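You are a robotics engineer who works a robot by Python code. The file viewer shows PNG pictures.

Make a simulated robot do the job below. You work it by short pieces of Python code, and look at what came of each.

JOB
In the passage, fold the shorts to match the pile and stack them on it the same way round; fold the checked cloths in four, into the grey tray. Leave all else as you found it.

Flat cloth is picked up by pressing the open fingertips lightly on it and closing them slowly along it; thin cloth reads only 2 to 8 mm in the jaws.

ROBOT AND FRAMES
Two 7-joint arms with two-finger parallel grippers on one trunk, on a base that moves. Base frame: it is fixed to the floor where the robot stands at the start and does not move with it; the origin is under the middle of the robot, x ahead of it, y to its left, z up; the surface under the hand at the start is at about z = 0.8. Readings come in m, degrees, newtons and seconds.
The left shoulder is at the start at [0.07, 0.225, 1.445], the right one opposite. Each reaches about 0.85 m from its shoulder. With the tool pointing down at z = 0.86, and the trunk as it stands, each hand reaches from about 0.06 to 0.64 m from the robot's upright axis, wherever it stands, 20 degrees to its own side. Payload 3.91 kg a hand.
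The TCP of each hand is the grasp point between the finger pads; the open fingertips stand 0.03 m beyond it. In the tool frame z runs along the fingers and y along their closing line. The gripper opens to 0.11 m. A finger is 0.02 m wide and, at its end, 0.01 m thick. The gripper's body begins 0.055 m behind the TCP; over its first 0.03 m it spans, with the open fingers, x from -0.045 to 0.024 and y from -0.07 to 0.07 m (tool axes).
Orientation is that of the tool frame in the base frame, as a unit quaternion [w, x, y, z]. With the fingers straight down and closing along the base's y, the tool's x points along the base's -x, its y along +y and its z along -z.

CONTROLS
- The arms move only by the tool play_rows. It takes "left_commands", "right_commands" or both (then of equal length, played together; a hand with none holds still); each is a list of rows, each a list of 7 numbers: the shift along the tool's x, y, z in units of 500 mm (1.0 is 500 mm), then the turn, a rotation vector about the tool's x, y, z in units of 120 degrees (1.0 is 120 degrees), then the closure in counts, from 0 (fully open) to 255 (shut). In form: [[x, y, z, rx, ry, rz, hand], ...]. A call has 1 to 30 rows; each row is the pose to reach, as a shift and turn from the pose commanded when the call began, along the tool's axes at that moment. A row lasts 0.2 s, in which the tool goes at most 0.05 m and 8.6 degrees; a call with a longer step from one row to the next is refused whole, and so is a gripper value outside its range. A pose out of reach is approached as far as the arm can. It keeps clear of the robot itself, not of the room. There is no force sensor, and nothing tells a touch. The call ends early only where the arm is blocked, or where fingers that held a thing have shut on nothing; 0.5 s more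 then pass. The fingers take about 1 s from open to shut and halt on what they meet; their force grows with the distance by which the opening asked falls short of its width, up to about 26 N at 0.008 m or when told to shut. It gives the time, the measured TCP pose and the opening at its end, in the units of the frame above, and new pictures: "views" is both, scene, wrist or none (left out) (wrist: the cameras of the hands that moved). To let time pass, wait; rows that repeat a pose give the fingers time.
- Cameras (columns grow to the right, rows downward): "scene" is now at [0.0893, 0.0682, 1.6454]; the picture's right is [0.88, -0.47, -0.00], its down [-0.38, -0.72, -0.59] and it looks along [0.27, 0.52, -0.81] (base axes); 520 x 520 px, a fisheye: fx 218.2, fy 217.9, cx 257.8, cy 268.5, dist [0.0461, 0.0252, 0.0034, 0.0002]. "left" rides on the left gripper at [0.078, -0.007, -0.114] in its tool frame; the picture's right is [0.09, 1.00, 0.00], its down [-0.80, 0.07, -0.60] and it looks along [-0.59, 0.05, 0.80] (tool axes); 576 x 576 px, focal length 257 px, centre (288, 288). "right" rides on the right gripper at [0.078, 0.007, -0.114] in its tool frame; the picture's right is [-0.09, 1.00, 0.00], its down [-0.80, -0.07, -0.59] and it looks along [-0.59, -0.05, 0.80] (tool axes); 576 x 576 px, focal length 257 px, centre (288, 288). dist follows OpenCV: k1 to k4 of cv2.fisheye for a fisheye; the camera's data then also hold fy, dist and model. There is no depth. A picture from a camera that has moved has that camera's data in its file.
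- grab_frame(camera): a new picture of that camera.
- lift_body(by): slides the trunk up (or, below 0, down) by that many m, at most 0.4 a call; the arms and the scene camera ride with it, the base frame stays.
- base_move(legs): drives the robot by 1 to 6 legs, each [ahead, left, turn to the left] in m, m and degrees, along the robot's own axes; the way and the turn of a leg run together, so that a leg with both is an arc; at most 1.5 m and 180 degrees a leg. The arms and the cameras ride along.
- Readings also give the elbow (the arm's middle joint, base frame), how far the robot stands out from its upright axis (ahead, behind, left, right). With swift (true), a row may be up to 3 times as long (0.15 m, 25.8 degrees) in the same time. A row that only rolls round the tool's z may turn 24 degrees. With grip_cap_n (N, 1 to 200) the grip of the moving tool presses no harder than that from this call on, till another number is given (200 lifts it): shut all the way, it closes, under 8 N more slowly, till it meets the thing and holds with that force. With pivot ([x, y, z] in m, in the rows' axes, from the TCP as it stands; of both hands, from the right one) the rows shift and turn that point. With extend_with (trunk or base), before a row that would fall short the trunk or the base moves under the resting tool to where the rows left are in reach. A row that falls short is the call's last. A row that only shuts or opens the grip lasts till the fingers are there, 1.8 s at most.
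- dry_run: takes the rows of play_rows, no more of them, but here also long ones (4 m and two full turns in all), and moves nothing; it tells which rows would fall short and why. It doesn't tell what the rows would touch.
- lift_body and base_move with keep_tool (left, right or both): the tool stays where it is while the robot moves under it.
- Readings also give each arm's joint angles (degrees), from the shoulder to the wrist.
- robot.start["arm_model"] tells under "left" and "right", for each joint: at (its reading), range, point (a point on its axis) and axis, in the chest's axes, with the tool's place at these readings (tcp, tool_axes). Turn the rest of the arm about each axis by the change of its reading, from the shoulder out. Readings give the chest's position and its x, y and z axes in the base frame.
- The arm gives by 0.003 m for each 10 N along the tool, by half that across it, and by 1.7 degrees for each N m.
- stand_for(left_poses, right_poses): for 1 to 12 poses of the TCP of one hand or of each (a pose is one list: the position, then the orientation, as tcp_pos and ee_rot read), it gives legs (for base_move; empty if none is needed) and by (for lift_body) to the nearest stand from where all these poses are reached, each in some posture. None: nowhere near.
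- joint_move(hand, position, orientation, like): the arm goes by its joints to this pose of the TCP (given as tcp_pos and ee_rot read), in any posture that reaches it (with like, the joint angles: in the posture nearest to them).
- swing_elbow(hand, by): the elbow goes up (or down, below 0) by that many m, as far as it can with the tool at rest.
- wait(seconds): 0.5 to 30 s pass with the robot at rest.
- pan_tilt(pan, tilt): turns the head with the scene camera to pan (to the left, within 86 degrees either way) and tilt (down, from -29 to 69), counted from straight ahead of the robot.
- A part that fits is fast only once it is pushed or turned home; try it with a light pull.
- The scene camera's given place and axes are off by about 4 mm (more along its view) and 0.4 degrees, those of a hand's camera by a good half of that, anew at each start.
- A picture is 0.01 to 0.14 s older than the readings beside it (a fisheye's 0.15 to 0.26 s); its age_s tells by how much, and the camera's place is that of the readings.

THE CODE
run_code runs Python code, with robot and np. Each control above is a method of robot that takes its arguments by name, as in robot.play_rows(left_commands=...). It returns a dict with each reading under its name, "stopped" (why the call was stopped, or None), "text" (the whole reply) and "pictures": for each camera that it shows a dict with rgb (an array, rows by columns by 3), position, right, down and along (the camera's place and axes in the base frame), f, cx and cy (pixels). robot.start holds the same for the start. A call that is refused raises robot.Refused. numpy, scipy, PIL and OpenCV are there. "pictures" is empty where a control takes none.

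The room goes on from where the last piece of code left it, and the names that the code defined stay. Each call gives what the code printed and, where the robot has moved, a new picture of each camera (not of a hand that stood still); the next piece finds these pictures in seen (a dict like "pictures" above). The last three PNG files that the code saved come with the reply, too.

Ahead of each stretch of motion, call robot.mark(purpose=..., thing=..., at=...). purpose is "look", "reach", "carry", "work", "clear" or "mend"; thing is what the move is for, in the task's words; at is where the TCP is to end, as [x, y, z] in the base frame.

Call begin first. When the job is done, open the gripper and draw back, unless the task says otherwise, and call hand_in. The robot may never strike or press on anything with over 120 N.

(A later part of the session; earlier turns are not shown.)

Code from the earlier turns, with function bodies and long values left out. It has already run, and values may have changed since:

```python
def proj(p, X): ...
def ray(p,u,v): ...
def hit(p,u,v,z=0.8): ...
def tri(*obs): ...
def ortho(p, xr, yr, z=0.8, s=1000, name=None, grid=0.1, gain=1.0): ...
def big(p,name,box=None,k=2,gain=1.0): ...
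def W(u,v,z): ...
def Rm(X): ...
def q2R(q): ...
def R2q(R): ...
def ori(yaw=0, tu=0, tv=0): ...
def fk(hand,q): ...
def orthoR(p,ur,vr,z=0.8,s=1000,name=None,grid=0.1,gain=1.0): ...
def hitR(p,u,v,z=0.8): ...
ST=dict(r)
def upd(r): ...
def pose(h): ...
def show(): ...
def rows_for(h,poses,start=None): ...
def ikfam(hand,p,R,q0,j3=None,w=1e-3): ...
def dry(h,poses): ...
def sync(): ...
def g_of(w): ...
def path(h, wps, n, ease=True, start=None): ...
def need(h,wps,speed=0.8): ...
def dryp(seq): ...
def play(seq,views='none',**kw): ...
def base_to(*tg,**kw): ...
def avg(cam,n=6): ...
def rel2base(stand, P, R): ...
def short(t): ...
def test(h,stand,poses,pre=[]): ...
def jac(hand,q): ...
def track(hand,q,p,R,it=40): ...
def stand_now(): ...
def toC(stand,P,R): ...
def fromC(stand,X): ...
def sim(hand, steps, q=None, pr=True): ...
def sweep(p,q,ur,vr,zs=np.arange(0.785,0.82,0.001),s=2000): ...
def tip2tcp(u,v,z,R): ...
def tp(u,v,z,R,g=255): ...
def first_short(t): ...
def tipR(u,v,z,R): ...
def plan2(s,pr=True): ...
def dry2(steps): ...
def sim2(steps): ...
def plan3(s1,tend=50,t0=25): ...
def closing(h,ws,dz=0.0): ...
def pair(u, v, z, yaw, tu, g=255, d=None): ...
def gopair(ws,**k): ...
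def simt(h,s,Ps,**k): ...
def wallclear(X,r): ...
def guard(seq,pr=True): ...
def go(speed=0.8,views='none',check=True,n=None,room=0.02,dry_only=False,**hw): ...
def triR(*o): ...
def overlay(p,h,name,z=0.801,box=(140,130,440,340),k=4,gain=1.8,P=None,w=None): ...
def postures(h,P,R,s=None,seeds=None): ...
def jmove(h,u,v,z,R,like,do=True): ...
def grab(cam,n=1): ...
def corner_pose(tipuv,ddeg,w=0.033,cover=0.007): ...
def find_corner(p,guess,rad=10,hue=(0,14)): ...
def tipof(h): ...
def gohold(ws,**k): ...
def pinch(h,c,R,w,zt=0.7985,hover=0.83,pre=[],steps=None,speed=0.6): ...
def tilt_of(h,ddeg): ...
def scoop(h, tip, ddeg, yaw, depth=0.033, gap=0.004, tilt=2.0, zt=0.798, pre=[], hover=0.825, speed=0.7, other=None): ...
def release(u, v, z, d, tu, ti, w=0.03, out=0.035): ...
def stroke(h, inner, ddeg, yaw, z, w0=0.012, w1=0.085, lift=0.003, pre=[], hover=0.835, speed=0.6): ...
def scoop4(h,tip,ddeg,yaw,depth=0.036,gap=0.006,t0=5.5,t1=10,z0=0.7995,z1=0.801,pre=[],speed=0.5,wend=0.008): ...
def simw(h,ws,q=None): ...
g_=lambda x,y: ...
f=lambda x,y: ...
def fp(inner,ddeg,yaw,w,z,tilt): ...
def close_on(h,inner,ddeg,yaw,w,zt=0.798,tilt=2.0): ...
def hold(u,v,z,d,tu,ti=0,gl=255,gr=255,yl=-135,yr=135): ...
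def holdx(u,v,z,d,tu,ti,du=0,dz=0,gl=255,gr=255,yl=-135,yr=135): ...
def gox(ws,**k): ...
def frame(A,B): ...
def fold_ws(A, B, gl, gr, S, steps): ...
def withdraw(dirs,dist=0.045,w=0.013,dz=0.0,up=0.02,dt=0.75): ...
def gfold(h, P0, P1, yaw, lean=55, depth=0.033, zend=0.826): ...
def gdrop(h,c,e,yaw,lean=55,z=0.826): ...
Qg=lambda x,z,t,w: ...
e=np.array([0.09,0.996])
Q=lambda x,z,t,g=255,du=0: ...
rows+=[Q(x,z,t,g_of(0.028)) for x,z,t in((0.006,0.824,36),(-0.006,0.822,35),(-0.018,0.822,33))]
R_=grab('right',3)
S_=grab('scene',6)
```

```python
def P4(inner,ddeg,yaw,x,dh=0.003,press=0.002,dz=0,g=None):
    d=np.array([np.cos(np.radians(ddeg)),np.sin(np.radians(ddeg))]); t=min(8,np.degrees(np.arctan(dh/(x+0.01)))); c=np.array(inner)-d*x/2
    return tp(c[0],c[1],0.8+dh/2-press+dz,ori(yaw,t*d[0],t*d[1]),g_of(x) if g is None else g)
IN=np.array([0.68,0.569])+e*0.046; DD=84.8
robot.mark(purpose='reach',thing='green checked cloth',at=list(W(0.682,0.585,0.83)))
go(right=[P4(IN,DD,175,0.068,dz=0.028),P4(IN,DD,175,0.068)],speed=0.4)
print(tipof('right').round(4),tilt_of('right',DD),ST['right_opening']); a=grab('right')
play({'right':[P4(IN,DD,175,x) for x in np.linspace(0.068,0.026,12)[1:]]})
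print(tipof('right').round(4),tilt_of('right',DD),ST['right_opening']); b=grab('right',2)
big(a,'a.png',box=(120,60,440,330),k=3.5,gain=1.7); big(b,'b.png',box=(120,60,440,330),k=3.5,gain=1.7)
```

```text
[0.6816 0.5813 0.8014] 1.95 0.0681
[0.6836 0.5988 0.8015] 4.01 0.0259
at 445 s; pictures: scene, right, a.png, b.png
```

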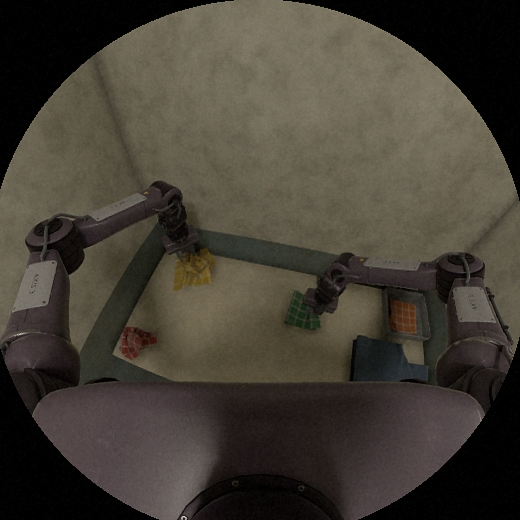

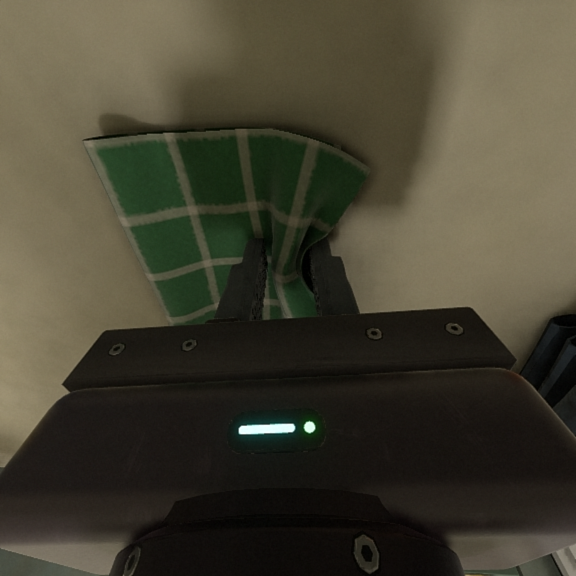

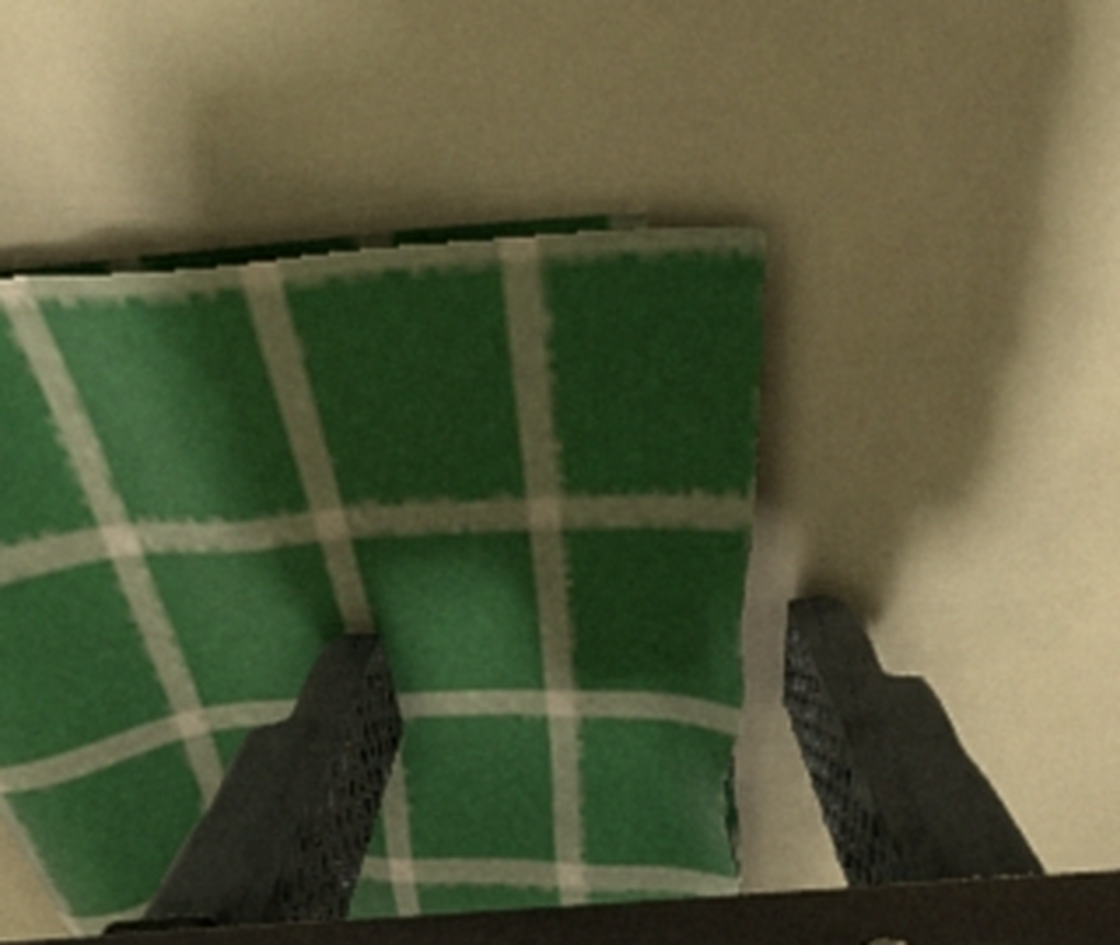

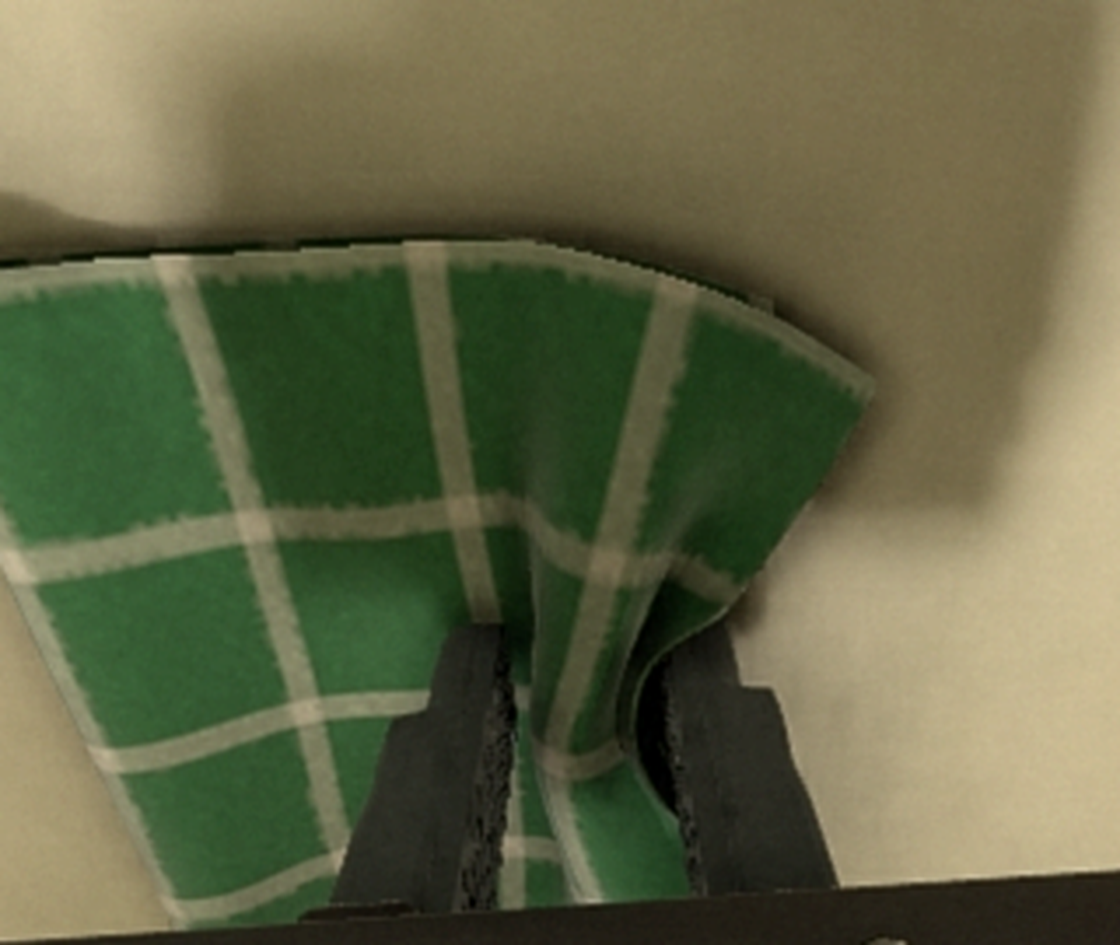

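```python
robot.mark(purpose='reach',thing='green checked cloth',at=list(W(0.684,0.61,0.83)))
play({'right':[P4(IN,DD,175,x) for x in (0.0225,0.019,0.0155)]+[P4(IN,DD,175,0.009,g=255)]*2})
print(tipof('right').round(4),tilt_of('right',DD),ST['right_opening']); a=grab('right',2)
big(a,'a.png',box=(120,60,440,330),k=3.5,gain=1.7)
```

```text
[0.6845 0.6102 0.8017] 7.66 0.005
at 446 s; pictures: scene, right, a.png
```

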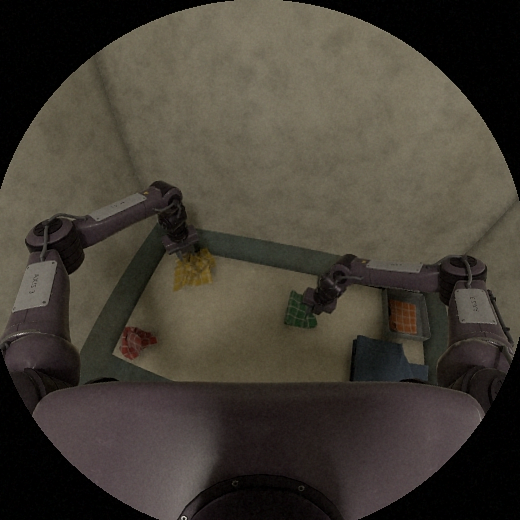

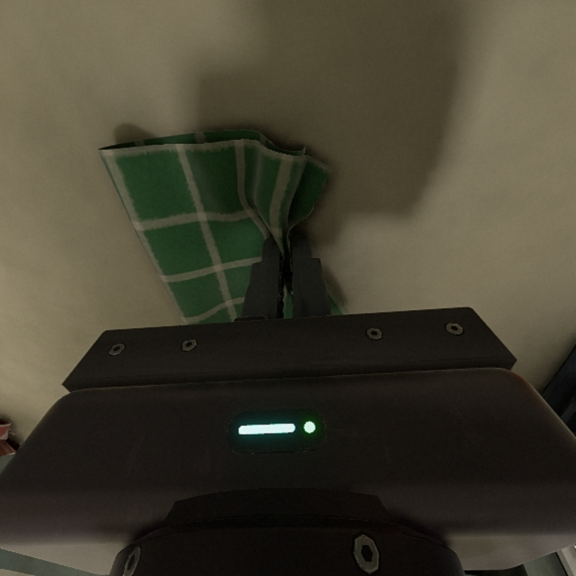

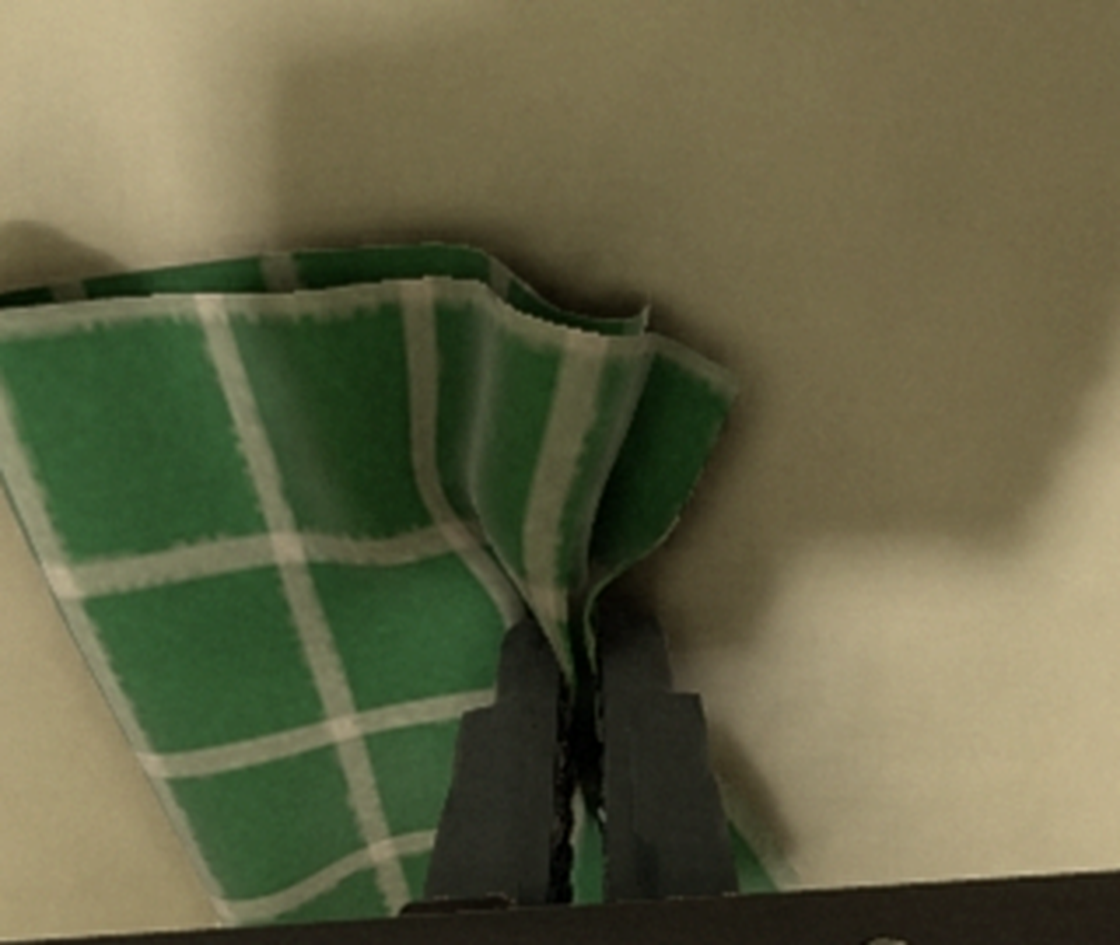

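```python
robot.mark(purpose='carry',thing='green checked cloth',at=list(W(0.686,0.625,0.89)))
go(right=[tp(0.685,0.613,0.825,ori(175,0.6,7)),tp(0.686,0.628,0.86,ori(175,0.5,5))],speed=0.4)
print(ST['right_opening']); a=grab('right',2); big(a,'a.png',box=(120,60,440,330),k=3.5,gain=1.7)
S_=grab('scene',6); big(S_,'b.png',box=(265,265,345,345),k=12,gain=2.0)
```

```text
0.005
at 448 s; pictures: scene, right, a.png, b.png
```

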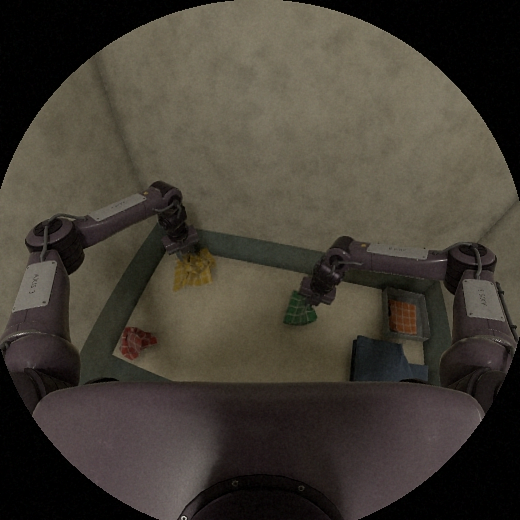

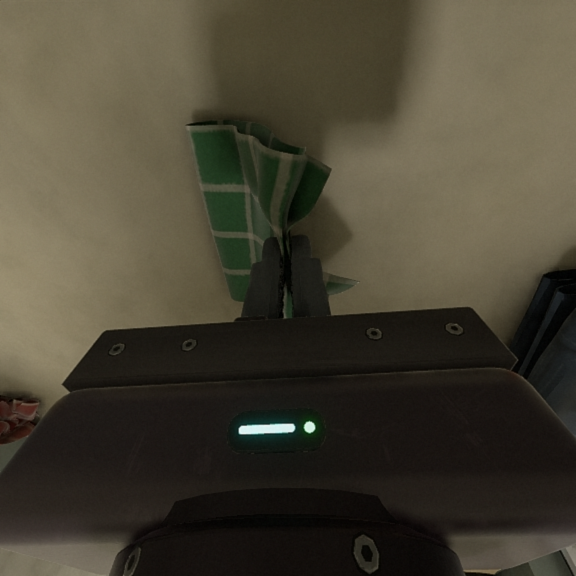

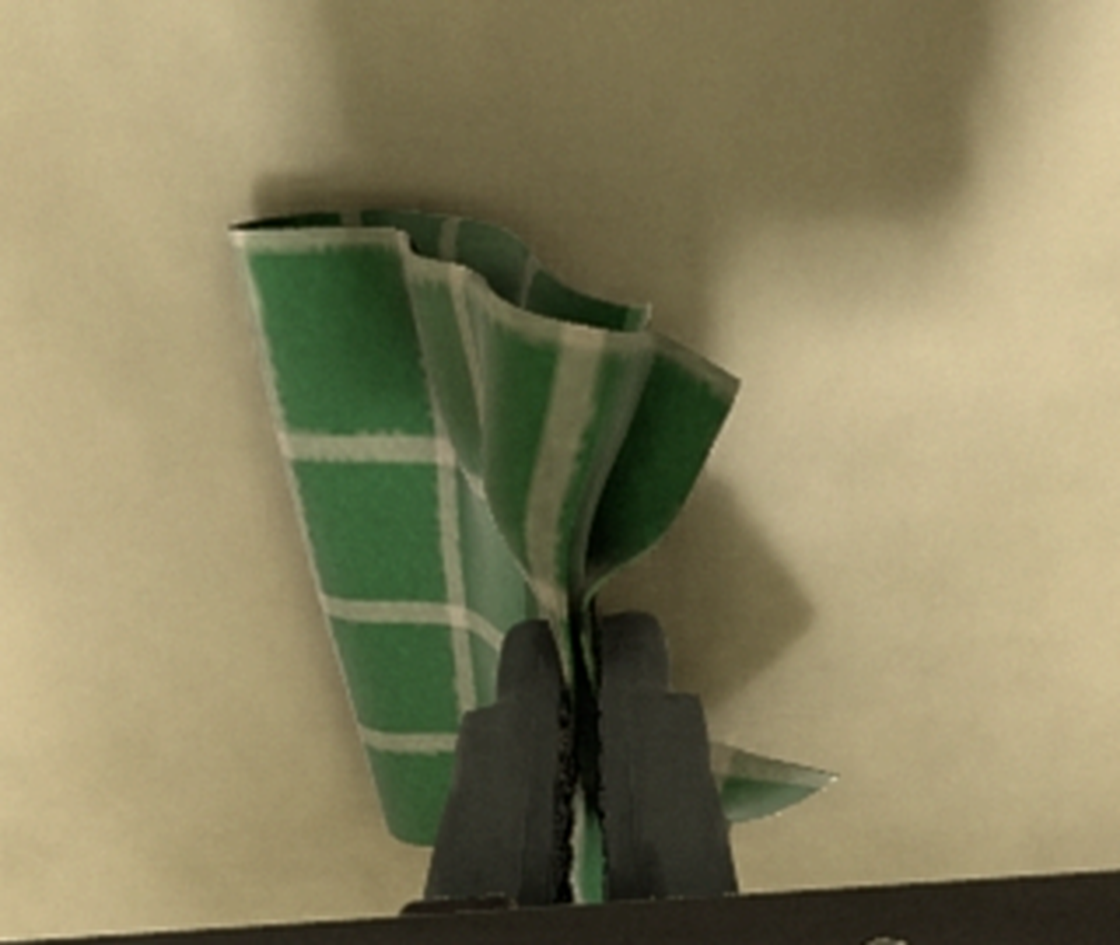

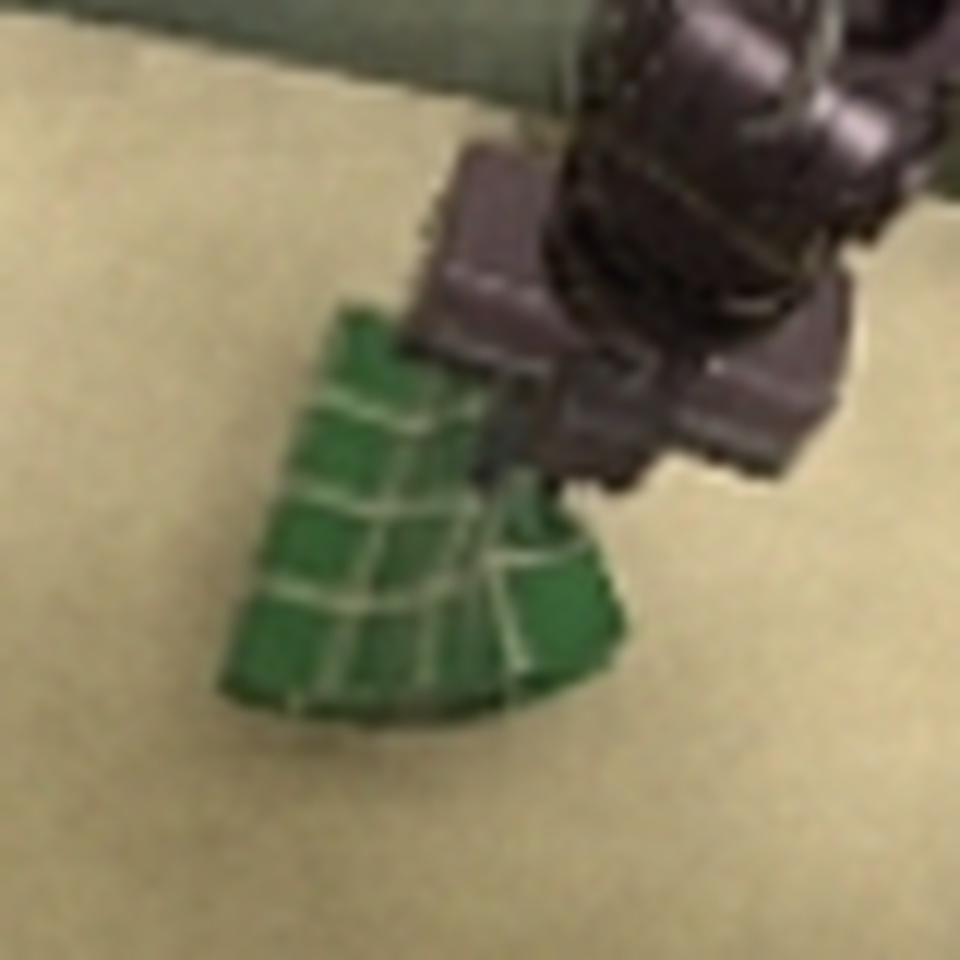

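```python
robot.mark(purpose='carry',thing='green checked cloth',at=list(W(0.745,0.185,0.96)))
wp=[tp(0.69,0.63,0.92,ori(168,0,2)),tp(0.70,0.56,0.97,ori(125,3,0)),tp(0.715,0.45,0.99,ori(70,5,-8)),tp(0.73,0.33,0.99,ori(15,5,-18)),tp(0.745,0.17,0.93,ori(0,0,-27))]
go(right=wp,speed=0.7,dry_only=True)
go(right=wp,speed=0.7)
show(); a=grab('right',3); big(a,'a.png',k=1.9,gain=1.8)
S_=grab('scene',6); big(S_,'b.png',box=(365,265,455,355),k=11,gain=2.2)
```

```text
right least wall room 0.034 hand row 39 end q [  82   71 -111   70  -70  -19  107]
every row is in reach
left room [0.7223 1.0808 0.9745] z [ 0.09  0.09 -0.99] x [0.7  0.7  0.12] open 0.0366 elbow [0.43 1.13 1.33] [85.5, 33.3, -105.8, 66.4, -68.5, -2.9, -24.4]
right room [0.7448 0.1832 0.9553] z [-0.   -0.45 -0.89] x [-1. -0.  0.] open 0.0043 elbow [0.5  0.25 1.34] [85.7, 71.0, -116.1, 71.9, -68.5, -18.1, 107.5]
base [0.199 0.692] 13.8 chest z 1.3539 out [0.68, 0.26, 0.45, 0.65] stopped None t 457.9
at 460 s; pictures: scene, right, a.png, b.png
```

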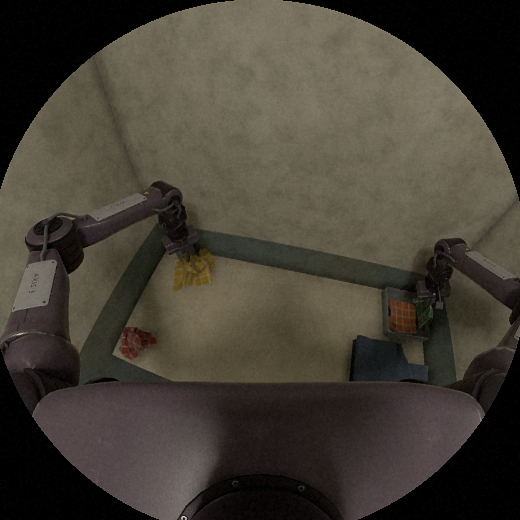

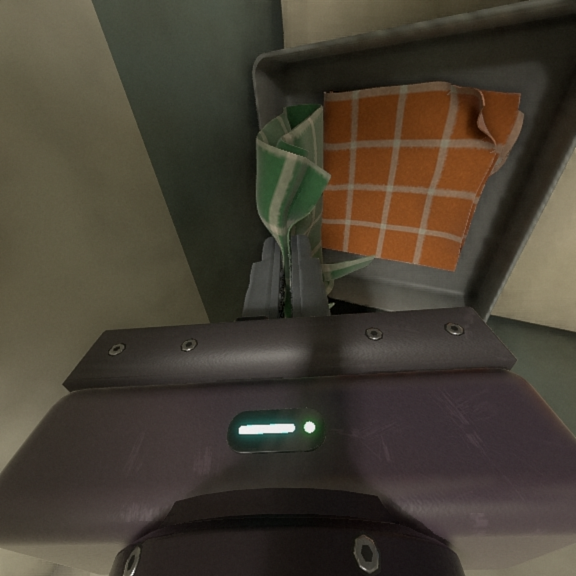

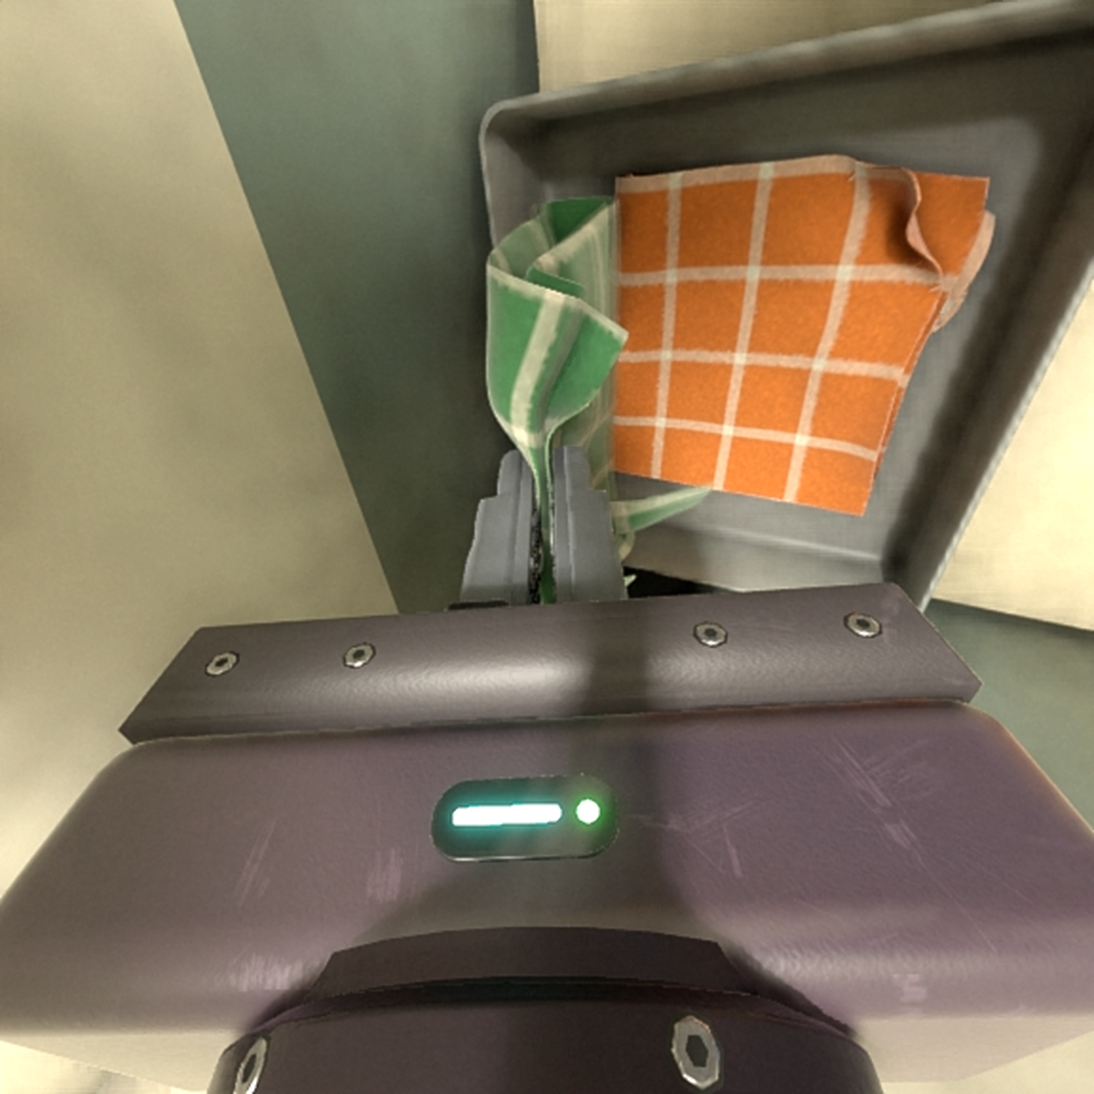

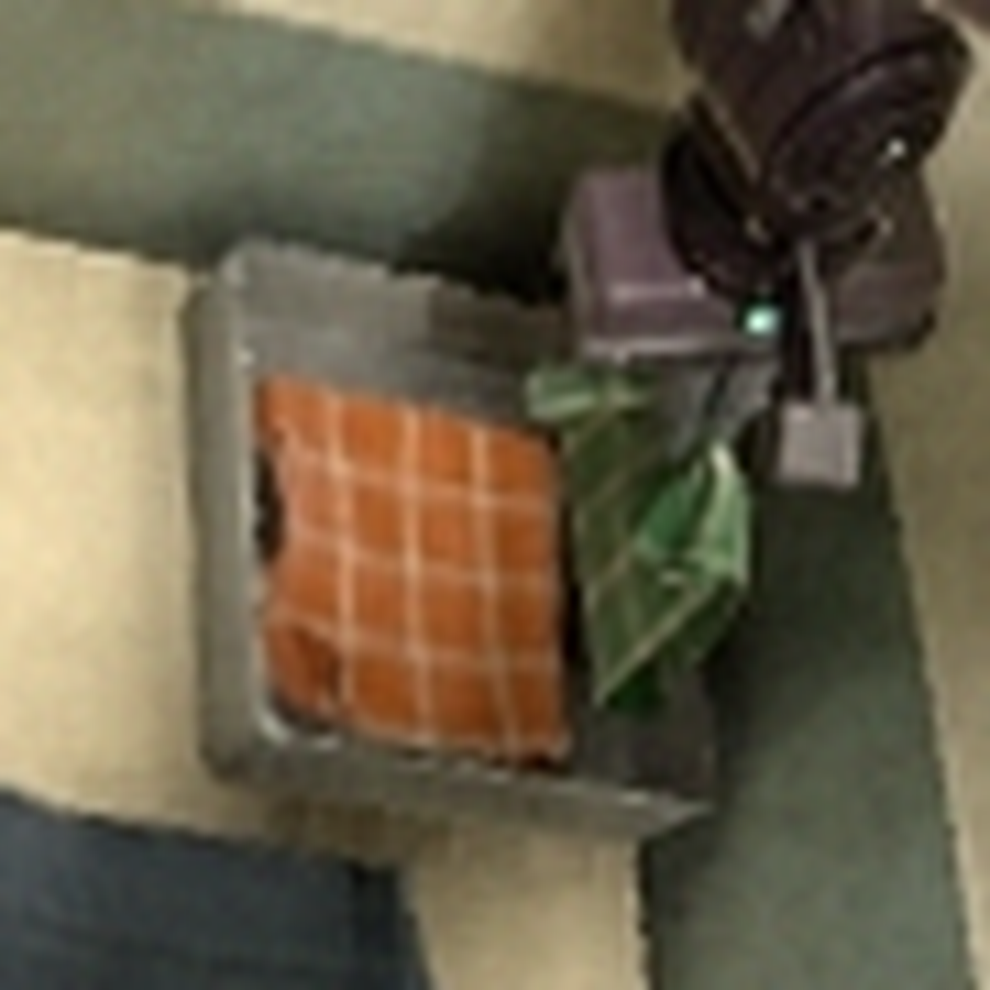

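```python
print(triR((a,613/1.9,200/1.9),(S_,365+598/11,265+700/11)))
print(triR((a,545/1.9,205/1.9),(S_,365+655/11,265+715/11)))
print(triR((a,710/1.9,490/1.9),(S_,365+530/11,265+400/11)))
print(triR((a,617/1.9,178/1.9),(S_,365+570/11,265+748/11)))
print(triR((a,915/1.9,172/1.9),(S_,365+340/11,265+690/11)))
```

```text
(array([0.6755, 0.1618, 0.845 ]), [[-0.8, -1.0], [-0.2, -0.1]])
(array([0.676 , 0.1305, 0.8384]), [[-0.0, -0.2], [-0.0, -0.0]])
(array([0.757 , 0.2189, 0.9027]), [[0.3, -1.6], [0.0, -0.3]])
(array([0.6695, 0.1524, 0.8141]), [[-0.4, -0.5], [-0.1, -0.1]])
(array([0.6749, 0.2574, 0.8223]), [[-0.6, -2.4], [-0.2, -0.3]])
at 460 s; pictures: none, as the robot has not moved
```

```python
robot.mark(purpose='carry',thing='green checked cloth',at=list(W(0.743,0.23,0.85)))
wp=[tp(0.744,0.177,0.905,ori(0,0,-25)),tp(0.743,0.196,0.882,ori(0,0,-18)),tp(0.742,0.216,0.855,ori(0,0,-10)),tp(0.742,0.227,0.82,ori(0,0,-4))]
go(right=wp,speed=0.4)
show(); a=grab('right',3); big(a,'a.png',box=(60,0,560,340),k=2.4,gain=1.8)
S_=grab('scene',6); big(S_,'b.png',box=(365,265,455,355),k=11,gain=2.2)
orthoR(a,(0.62,0.86),(0.10,0.32),z=0.815,s=4000,name='c.png',gain=1.8,grid=0.05)
```

```text
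left room [0.7222 1.0808 0.9745] z [ 0.09  0.09 -0.99] x [0.7  0.7  0.12] open 0.0366 elbow [0.43 1.13 1.33] [85.5, 33.3, -105.8, 66.4, -68.5, -2.9, -24.4]
right room [0.742  0.2289 0.849 ] z [ 0.   -0.07 -1.  ] x [-1. -0.  0.] open 0.0042 elbow [0.51 0.26 1.29] [68.1, 64.7, -111.7, 58.3, -49.7, 8.1, 103.4]
base [0.199 0.692] 13.8 chest z 1.3539 out [0.68, 0.26, 0.45, 0.63] stopped None t 462.3
at 462 s; pictures: scene, right, a.png, b.png, c.png
```

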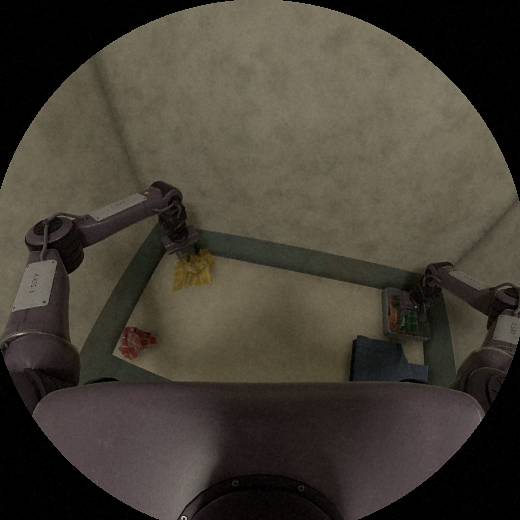

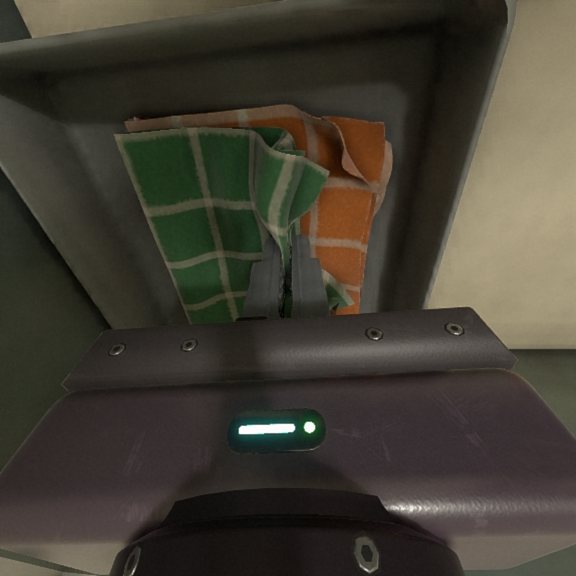

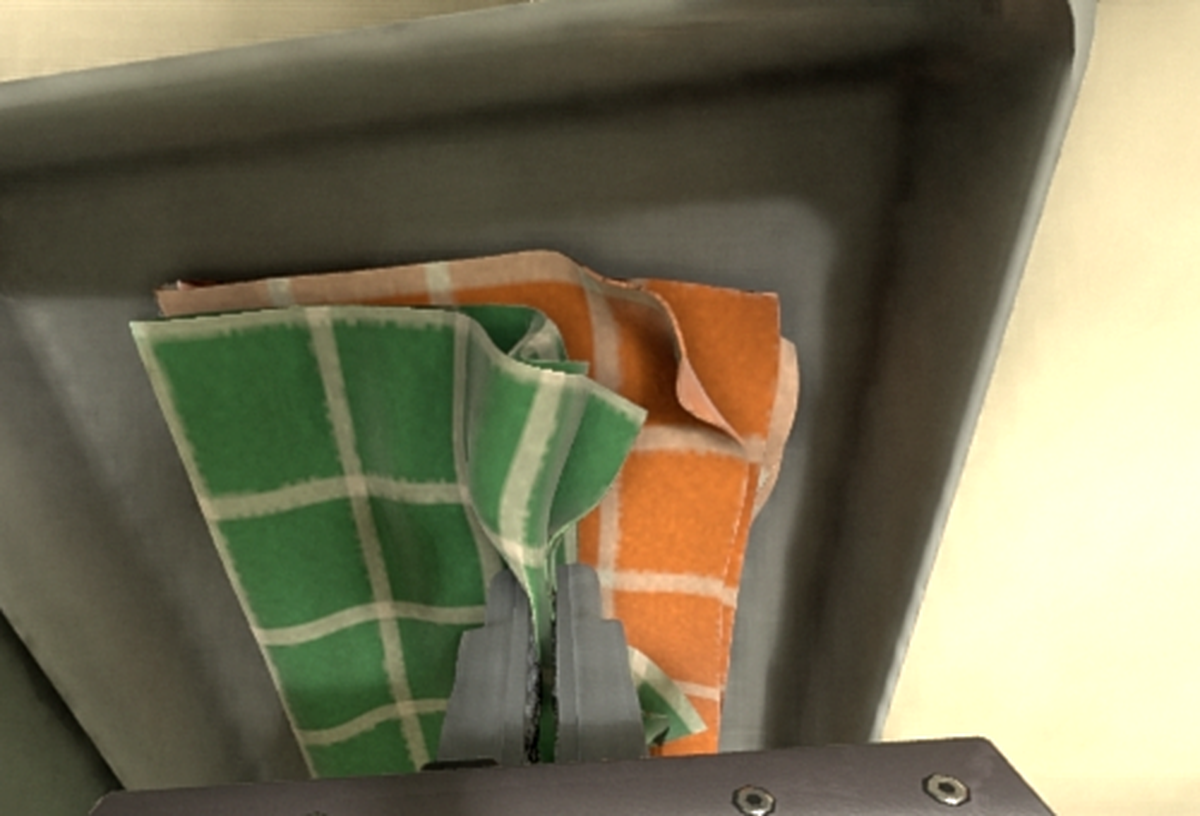

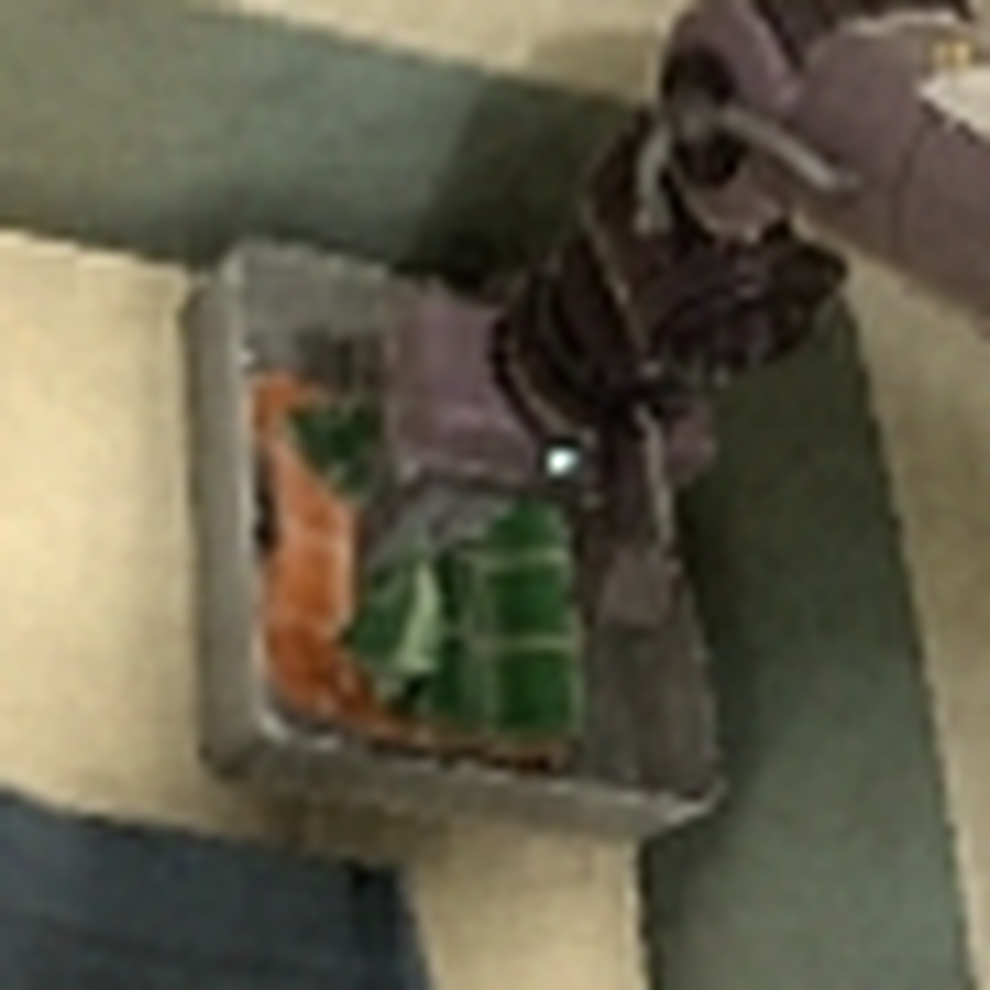

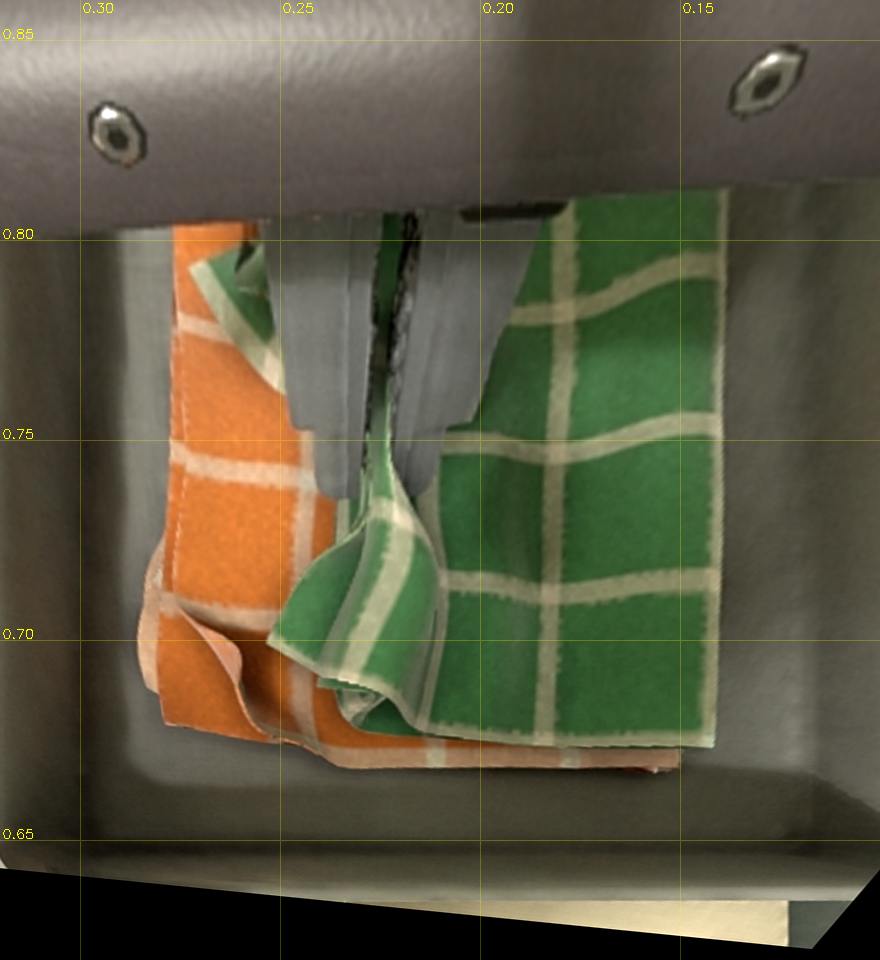

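```python
robot.mark(purpose='clear',thing='green checked cloth',at=list(W(0.742,0.247,0.85)))
rows=[tp(0.742,0.225+w/2,z,ori(0,0,t),g_of(w)) for w,z,t in((0.012,0.818,-3),(0.018,0.817,-2),(0.025,0.817,-1),(0.032,0.817,0),(0.039,0.817,1),(0.045,0.818,1))]
print(short(dryp({'right':rows})),guard({'right':rows})); play({'right':rows})
print(tipof('right'),ST['right_opening']); a=grab('right',3); big(a,'a.png',box=(60,0,560,340),k=2.4,gain=1.8)
S_=grab('scene',6); big(S_,'b.png',box=(365,265,455,355),k=11,gain=2.2)
```

```text
right least wall room 0.053 hand row 0 end q [  67   64 -111   57  -49   13  103]
every row is in reach 0.05255134117405723
[0.74224228 0.24742529 0.81710726] 0.0454
at 464 s; pictures: scene, right, a.png, b.png
```

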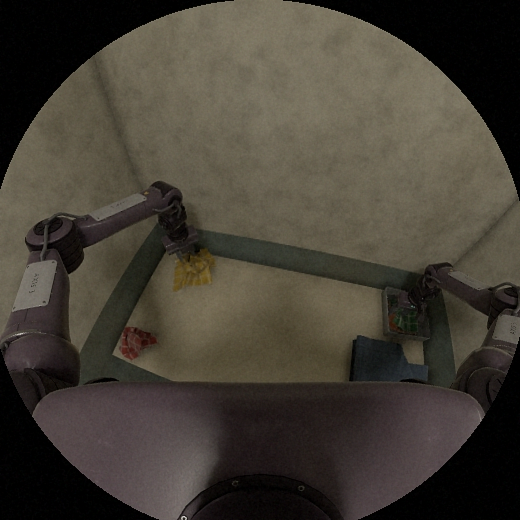

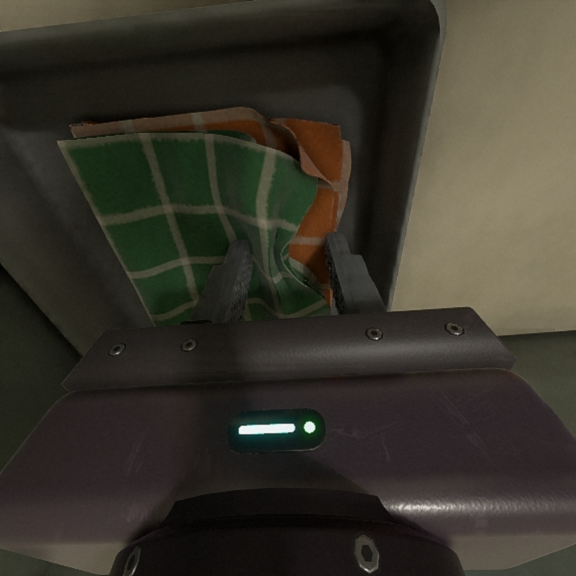

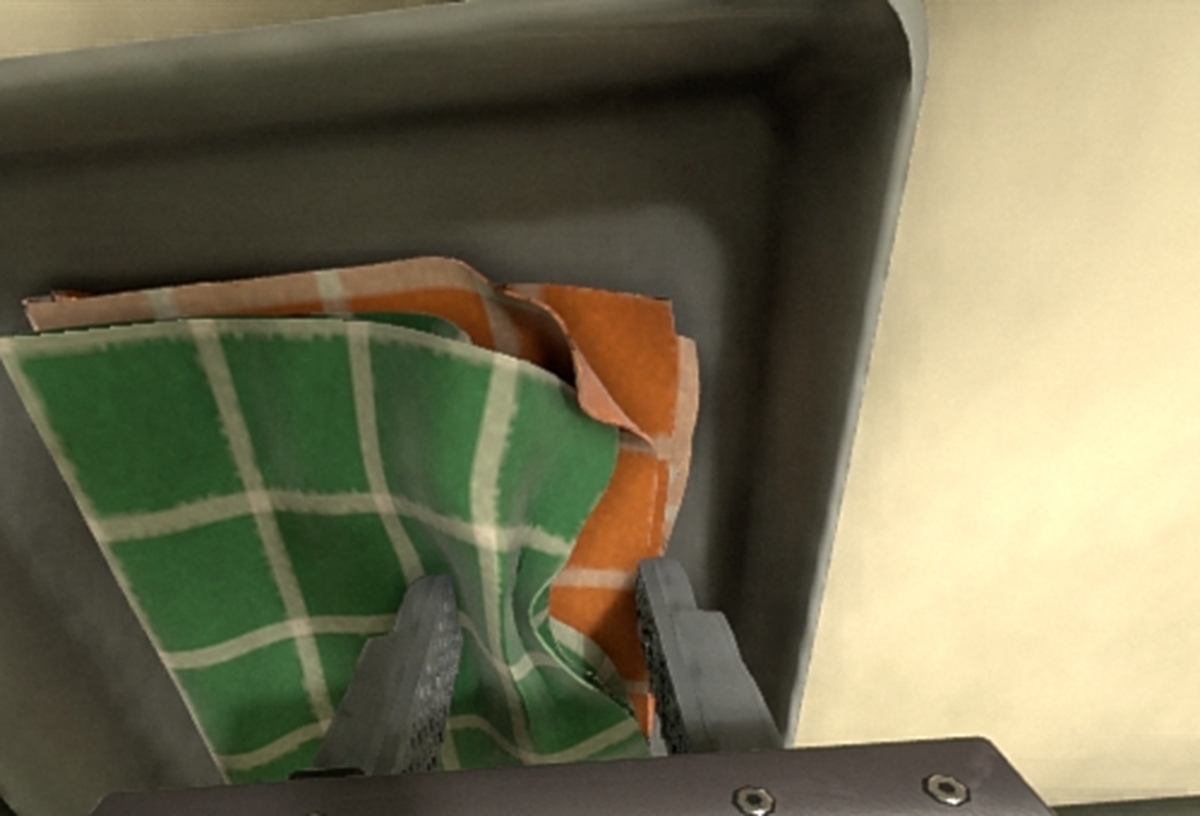

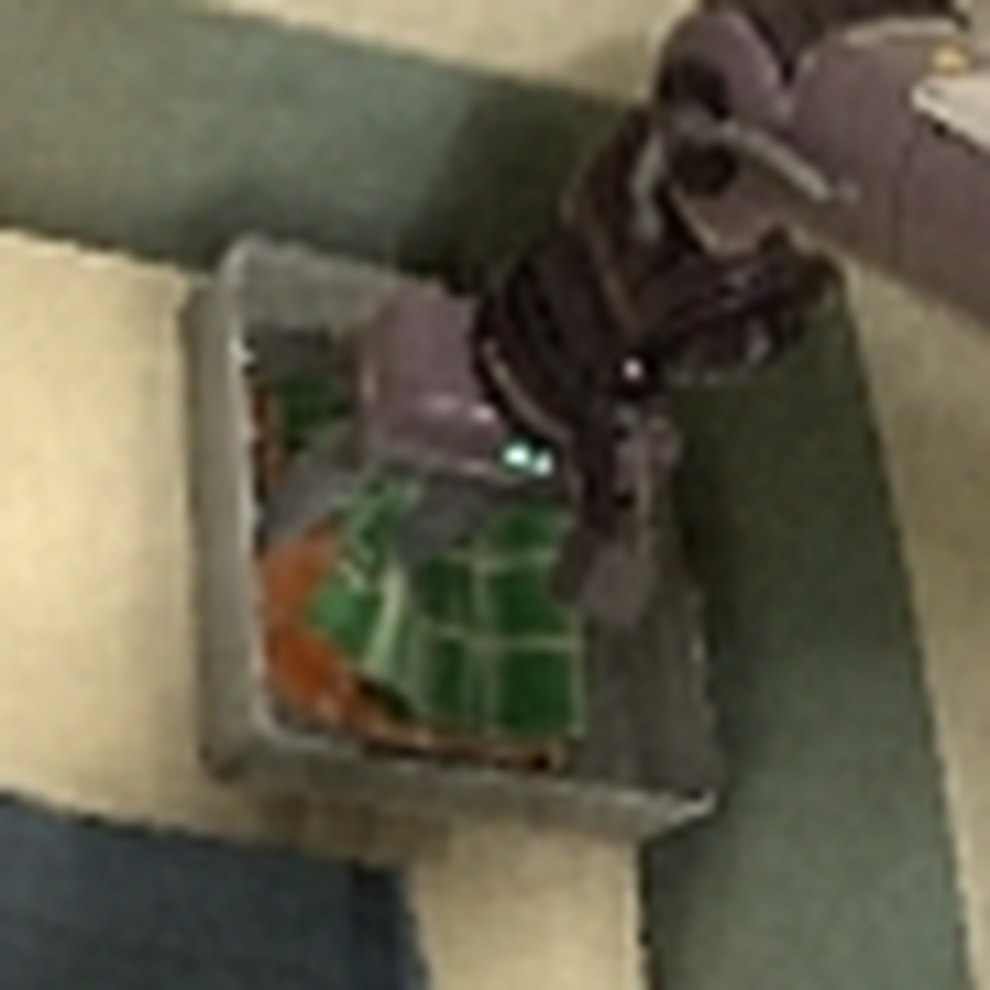

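```python
robot.mark(purpose='clear',thing='green checked cloth',at=list(W(0.742,0.235,0.90)))
go(right=[tp(0.742,0.246,0.835,ori(0,0,1),g_of(0.045)),tp(0.745,0.236,0.872,ori(0,0,0),g_of(0.04))],speed=0.5)
a=grab('right',3); big(a,'a.png',box=(100,40,460,340),k=3.2,gain=1.9)
S_=grab('scene',8); big(S_,'b.png',box=(365,265,455,355),k=11,gain=2.2)
orthoR(a,(0.62,0.86),(0.10,0.32),z=0.815,s=4000,name='c.png',gain=1.9,grid=0.05)
```

```text
at 465 s; pictures: scene, right, a.png, b.png, c.png
```

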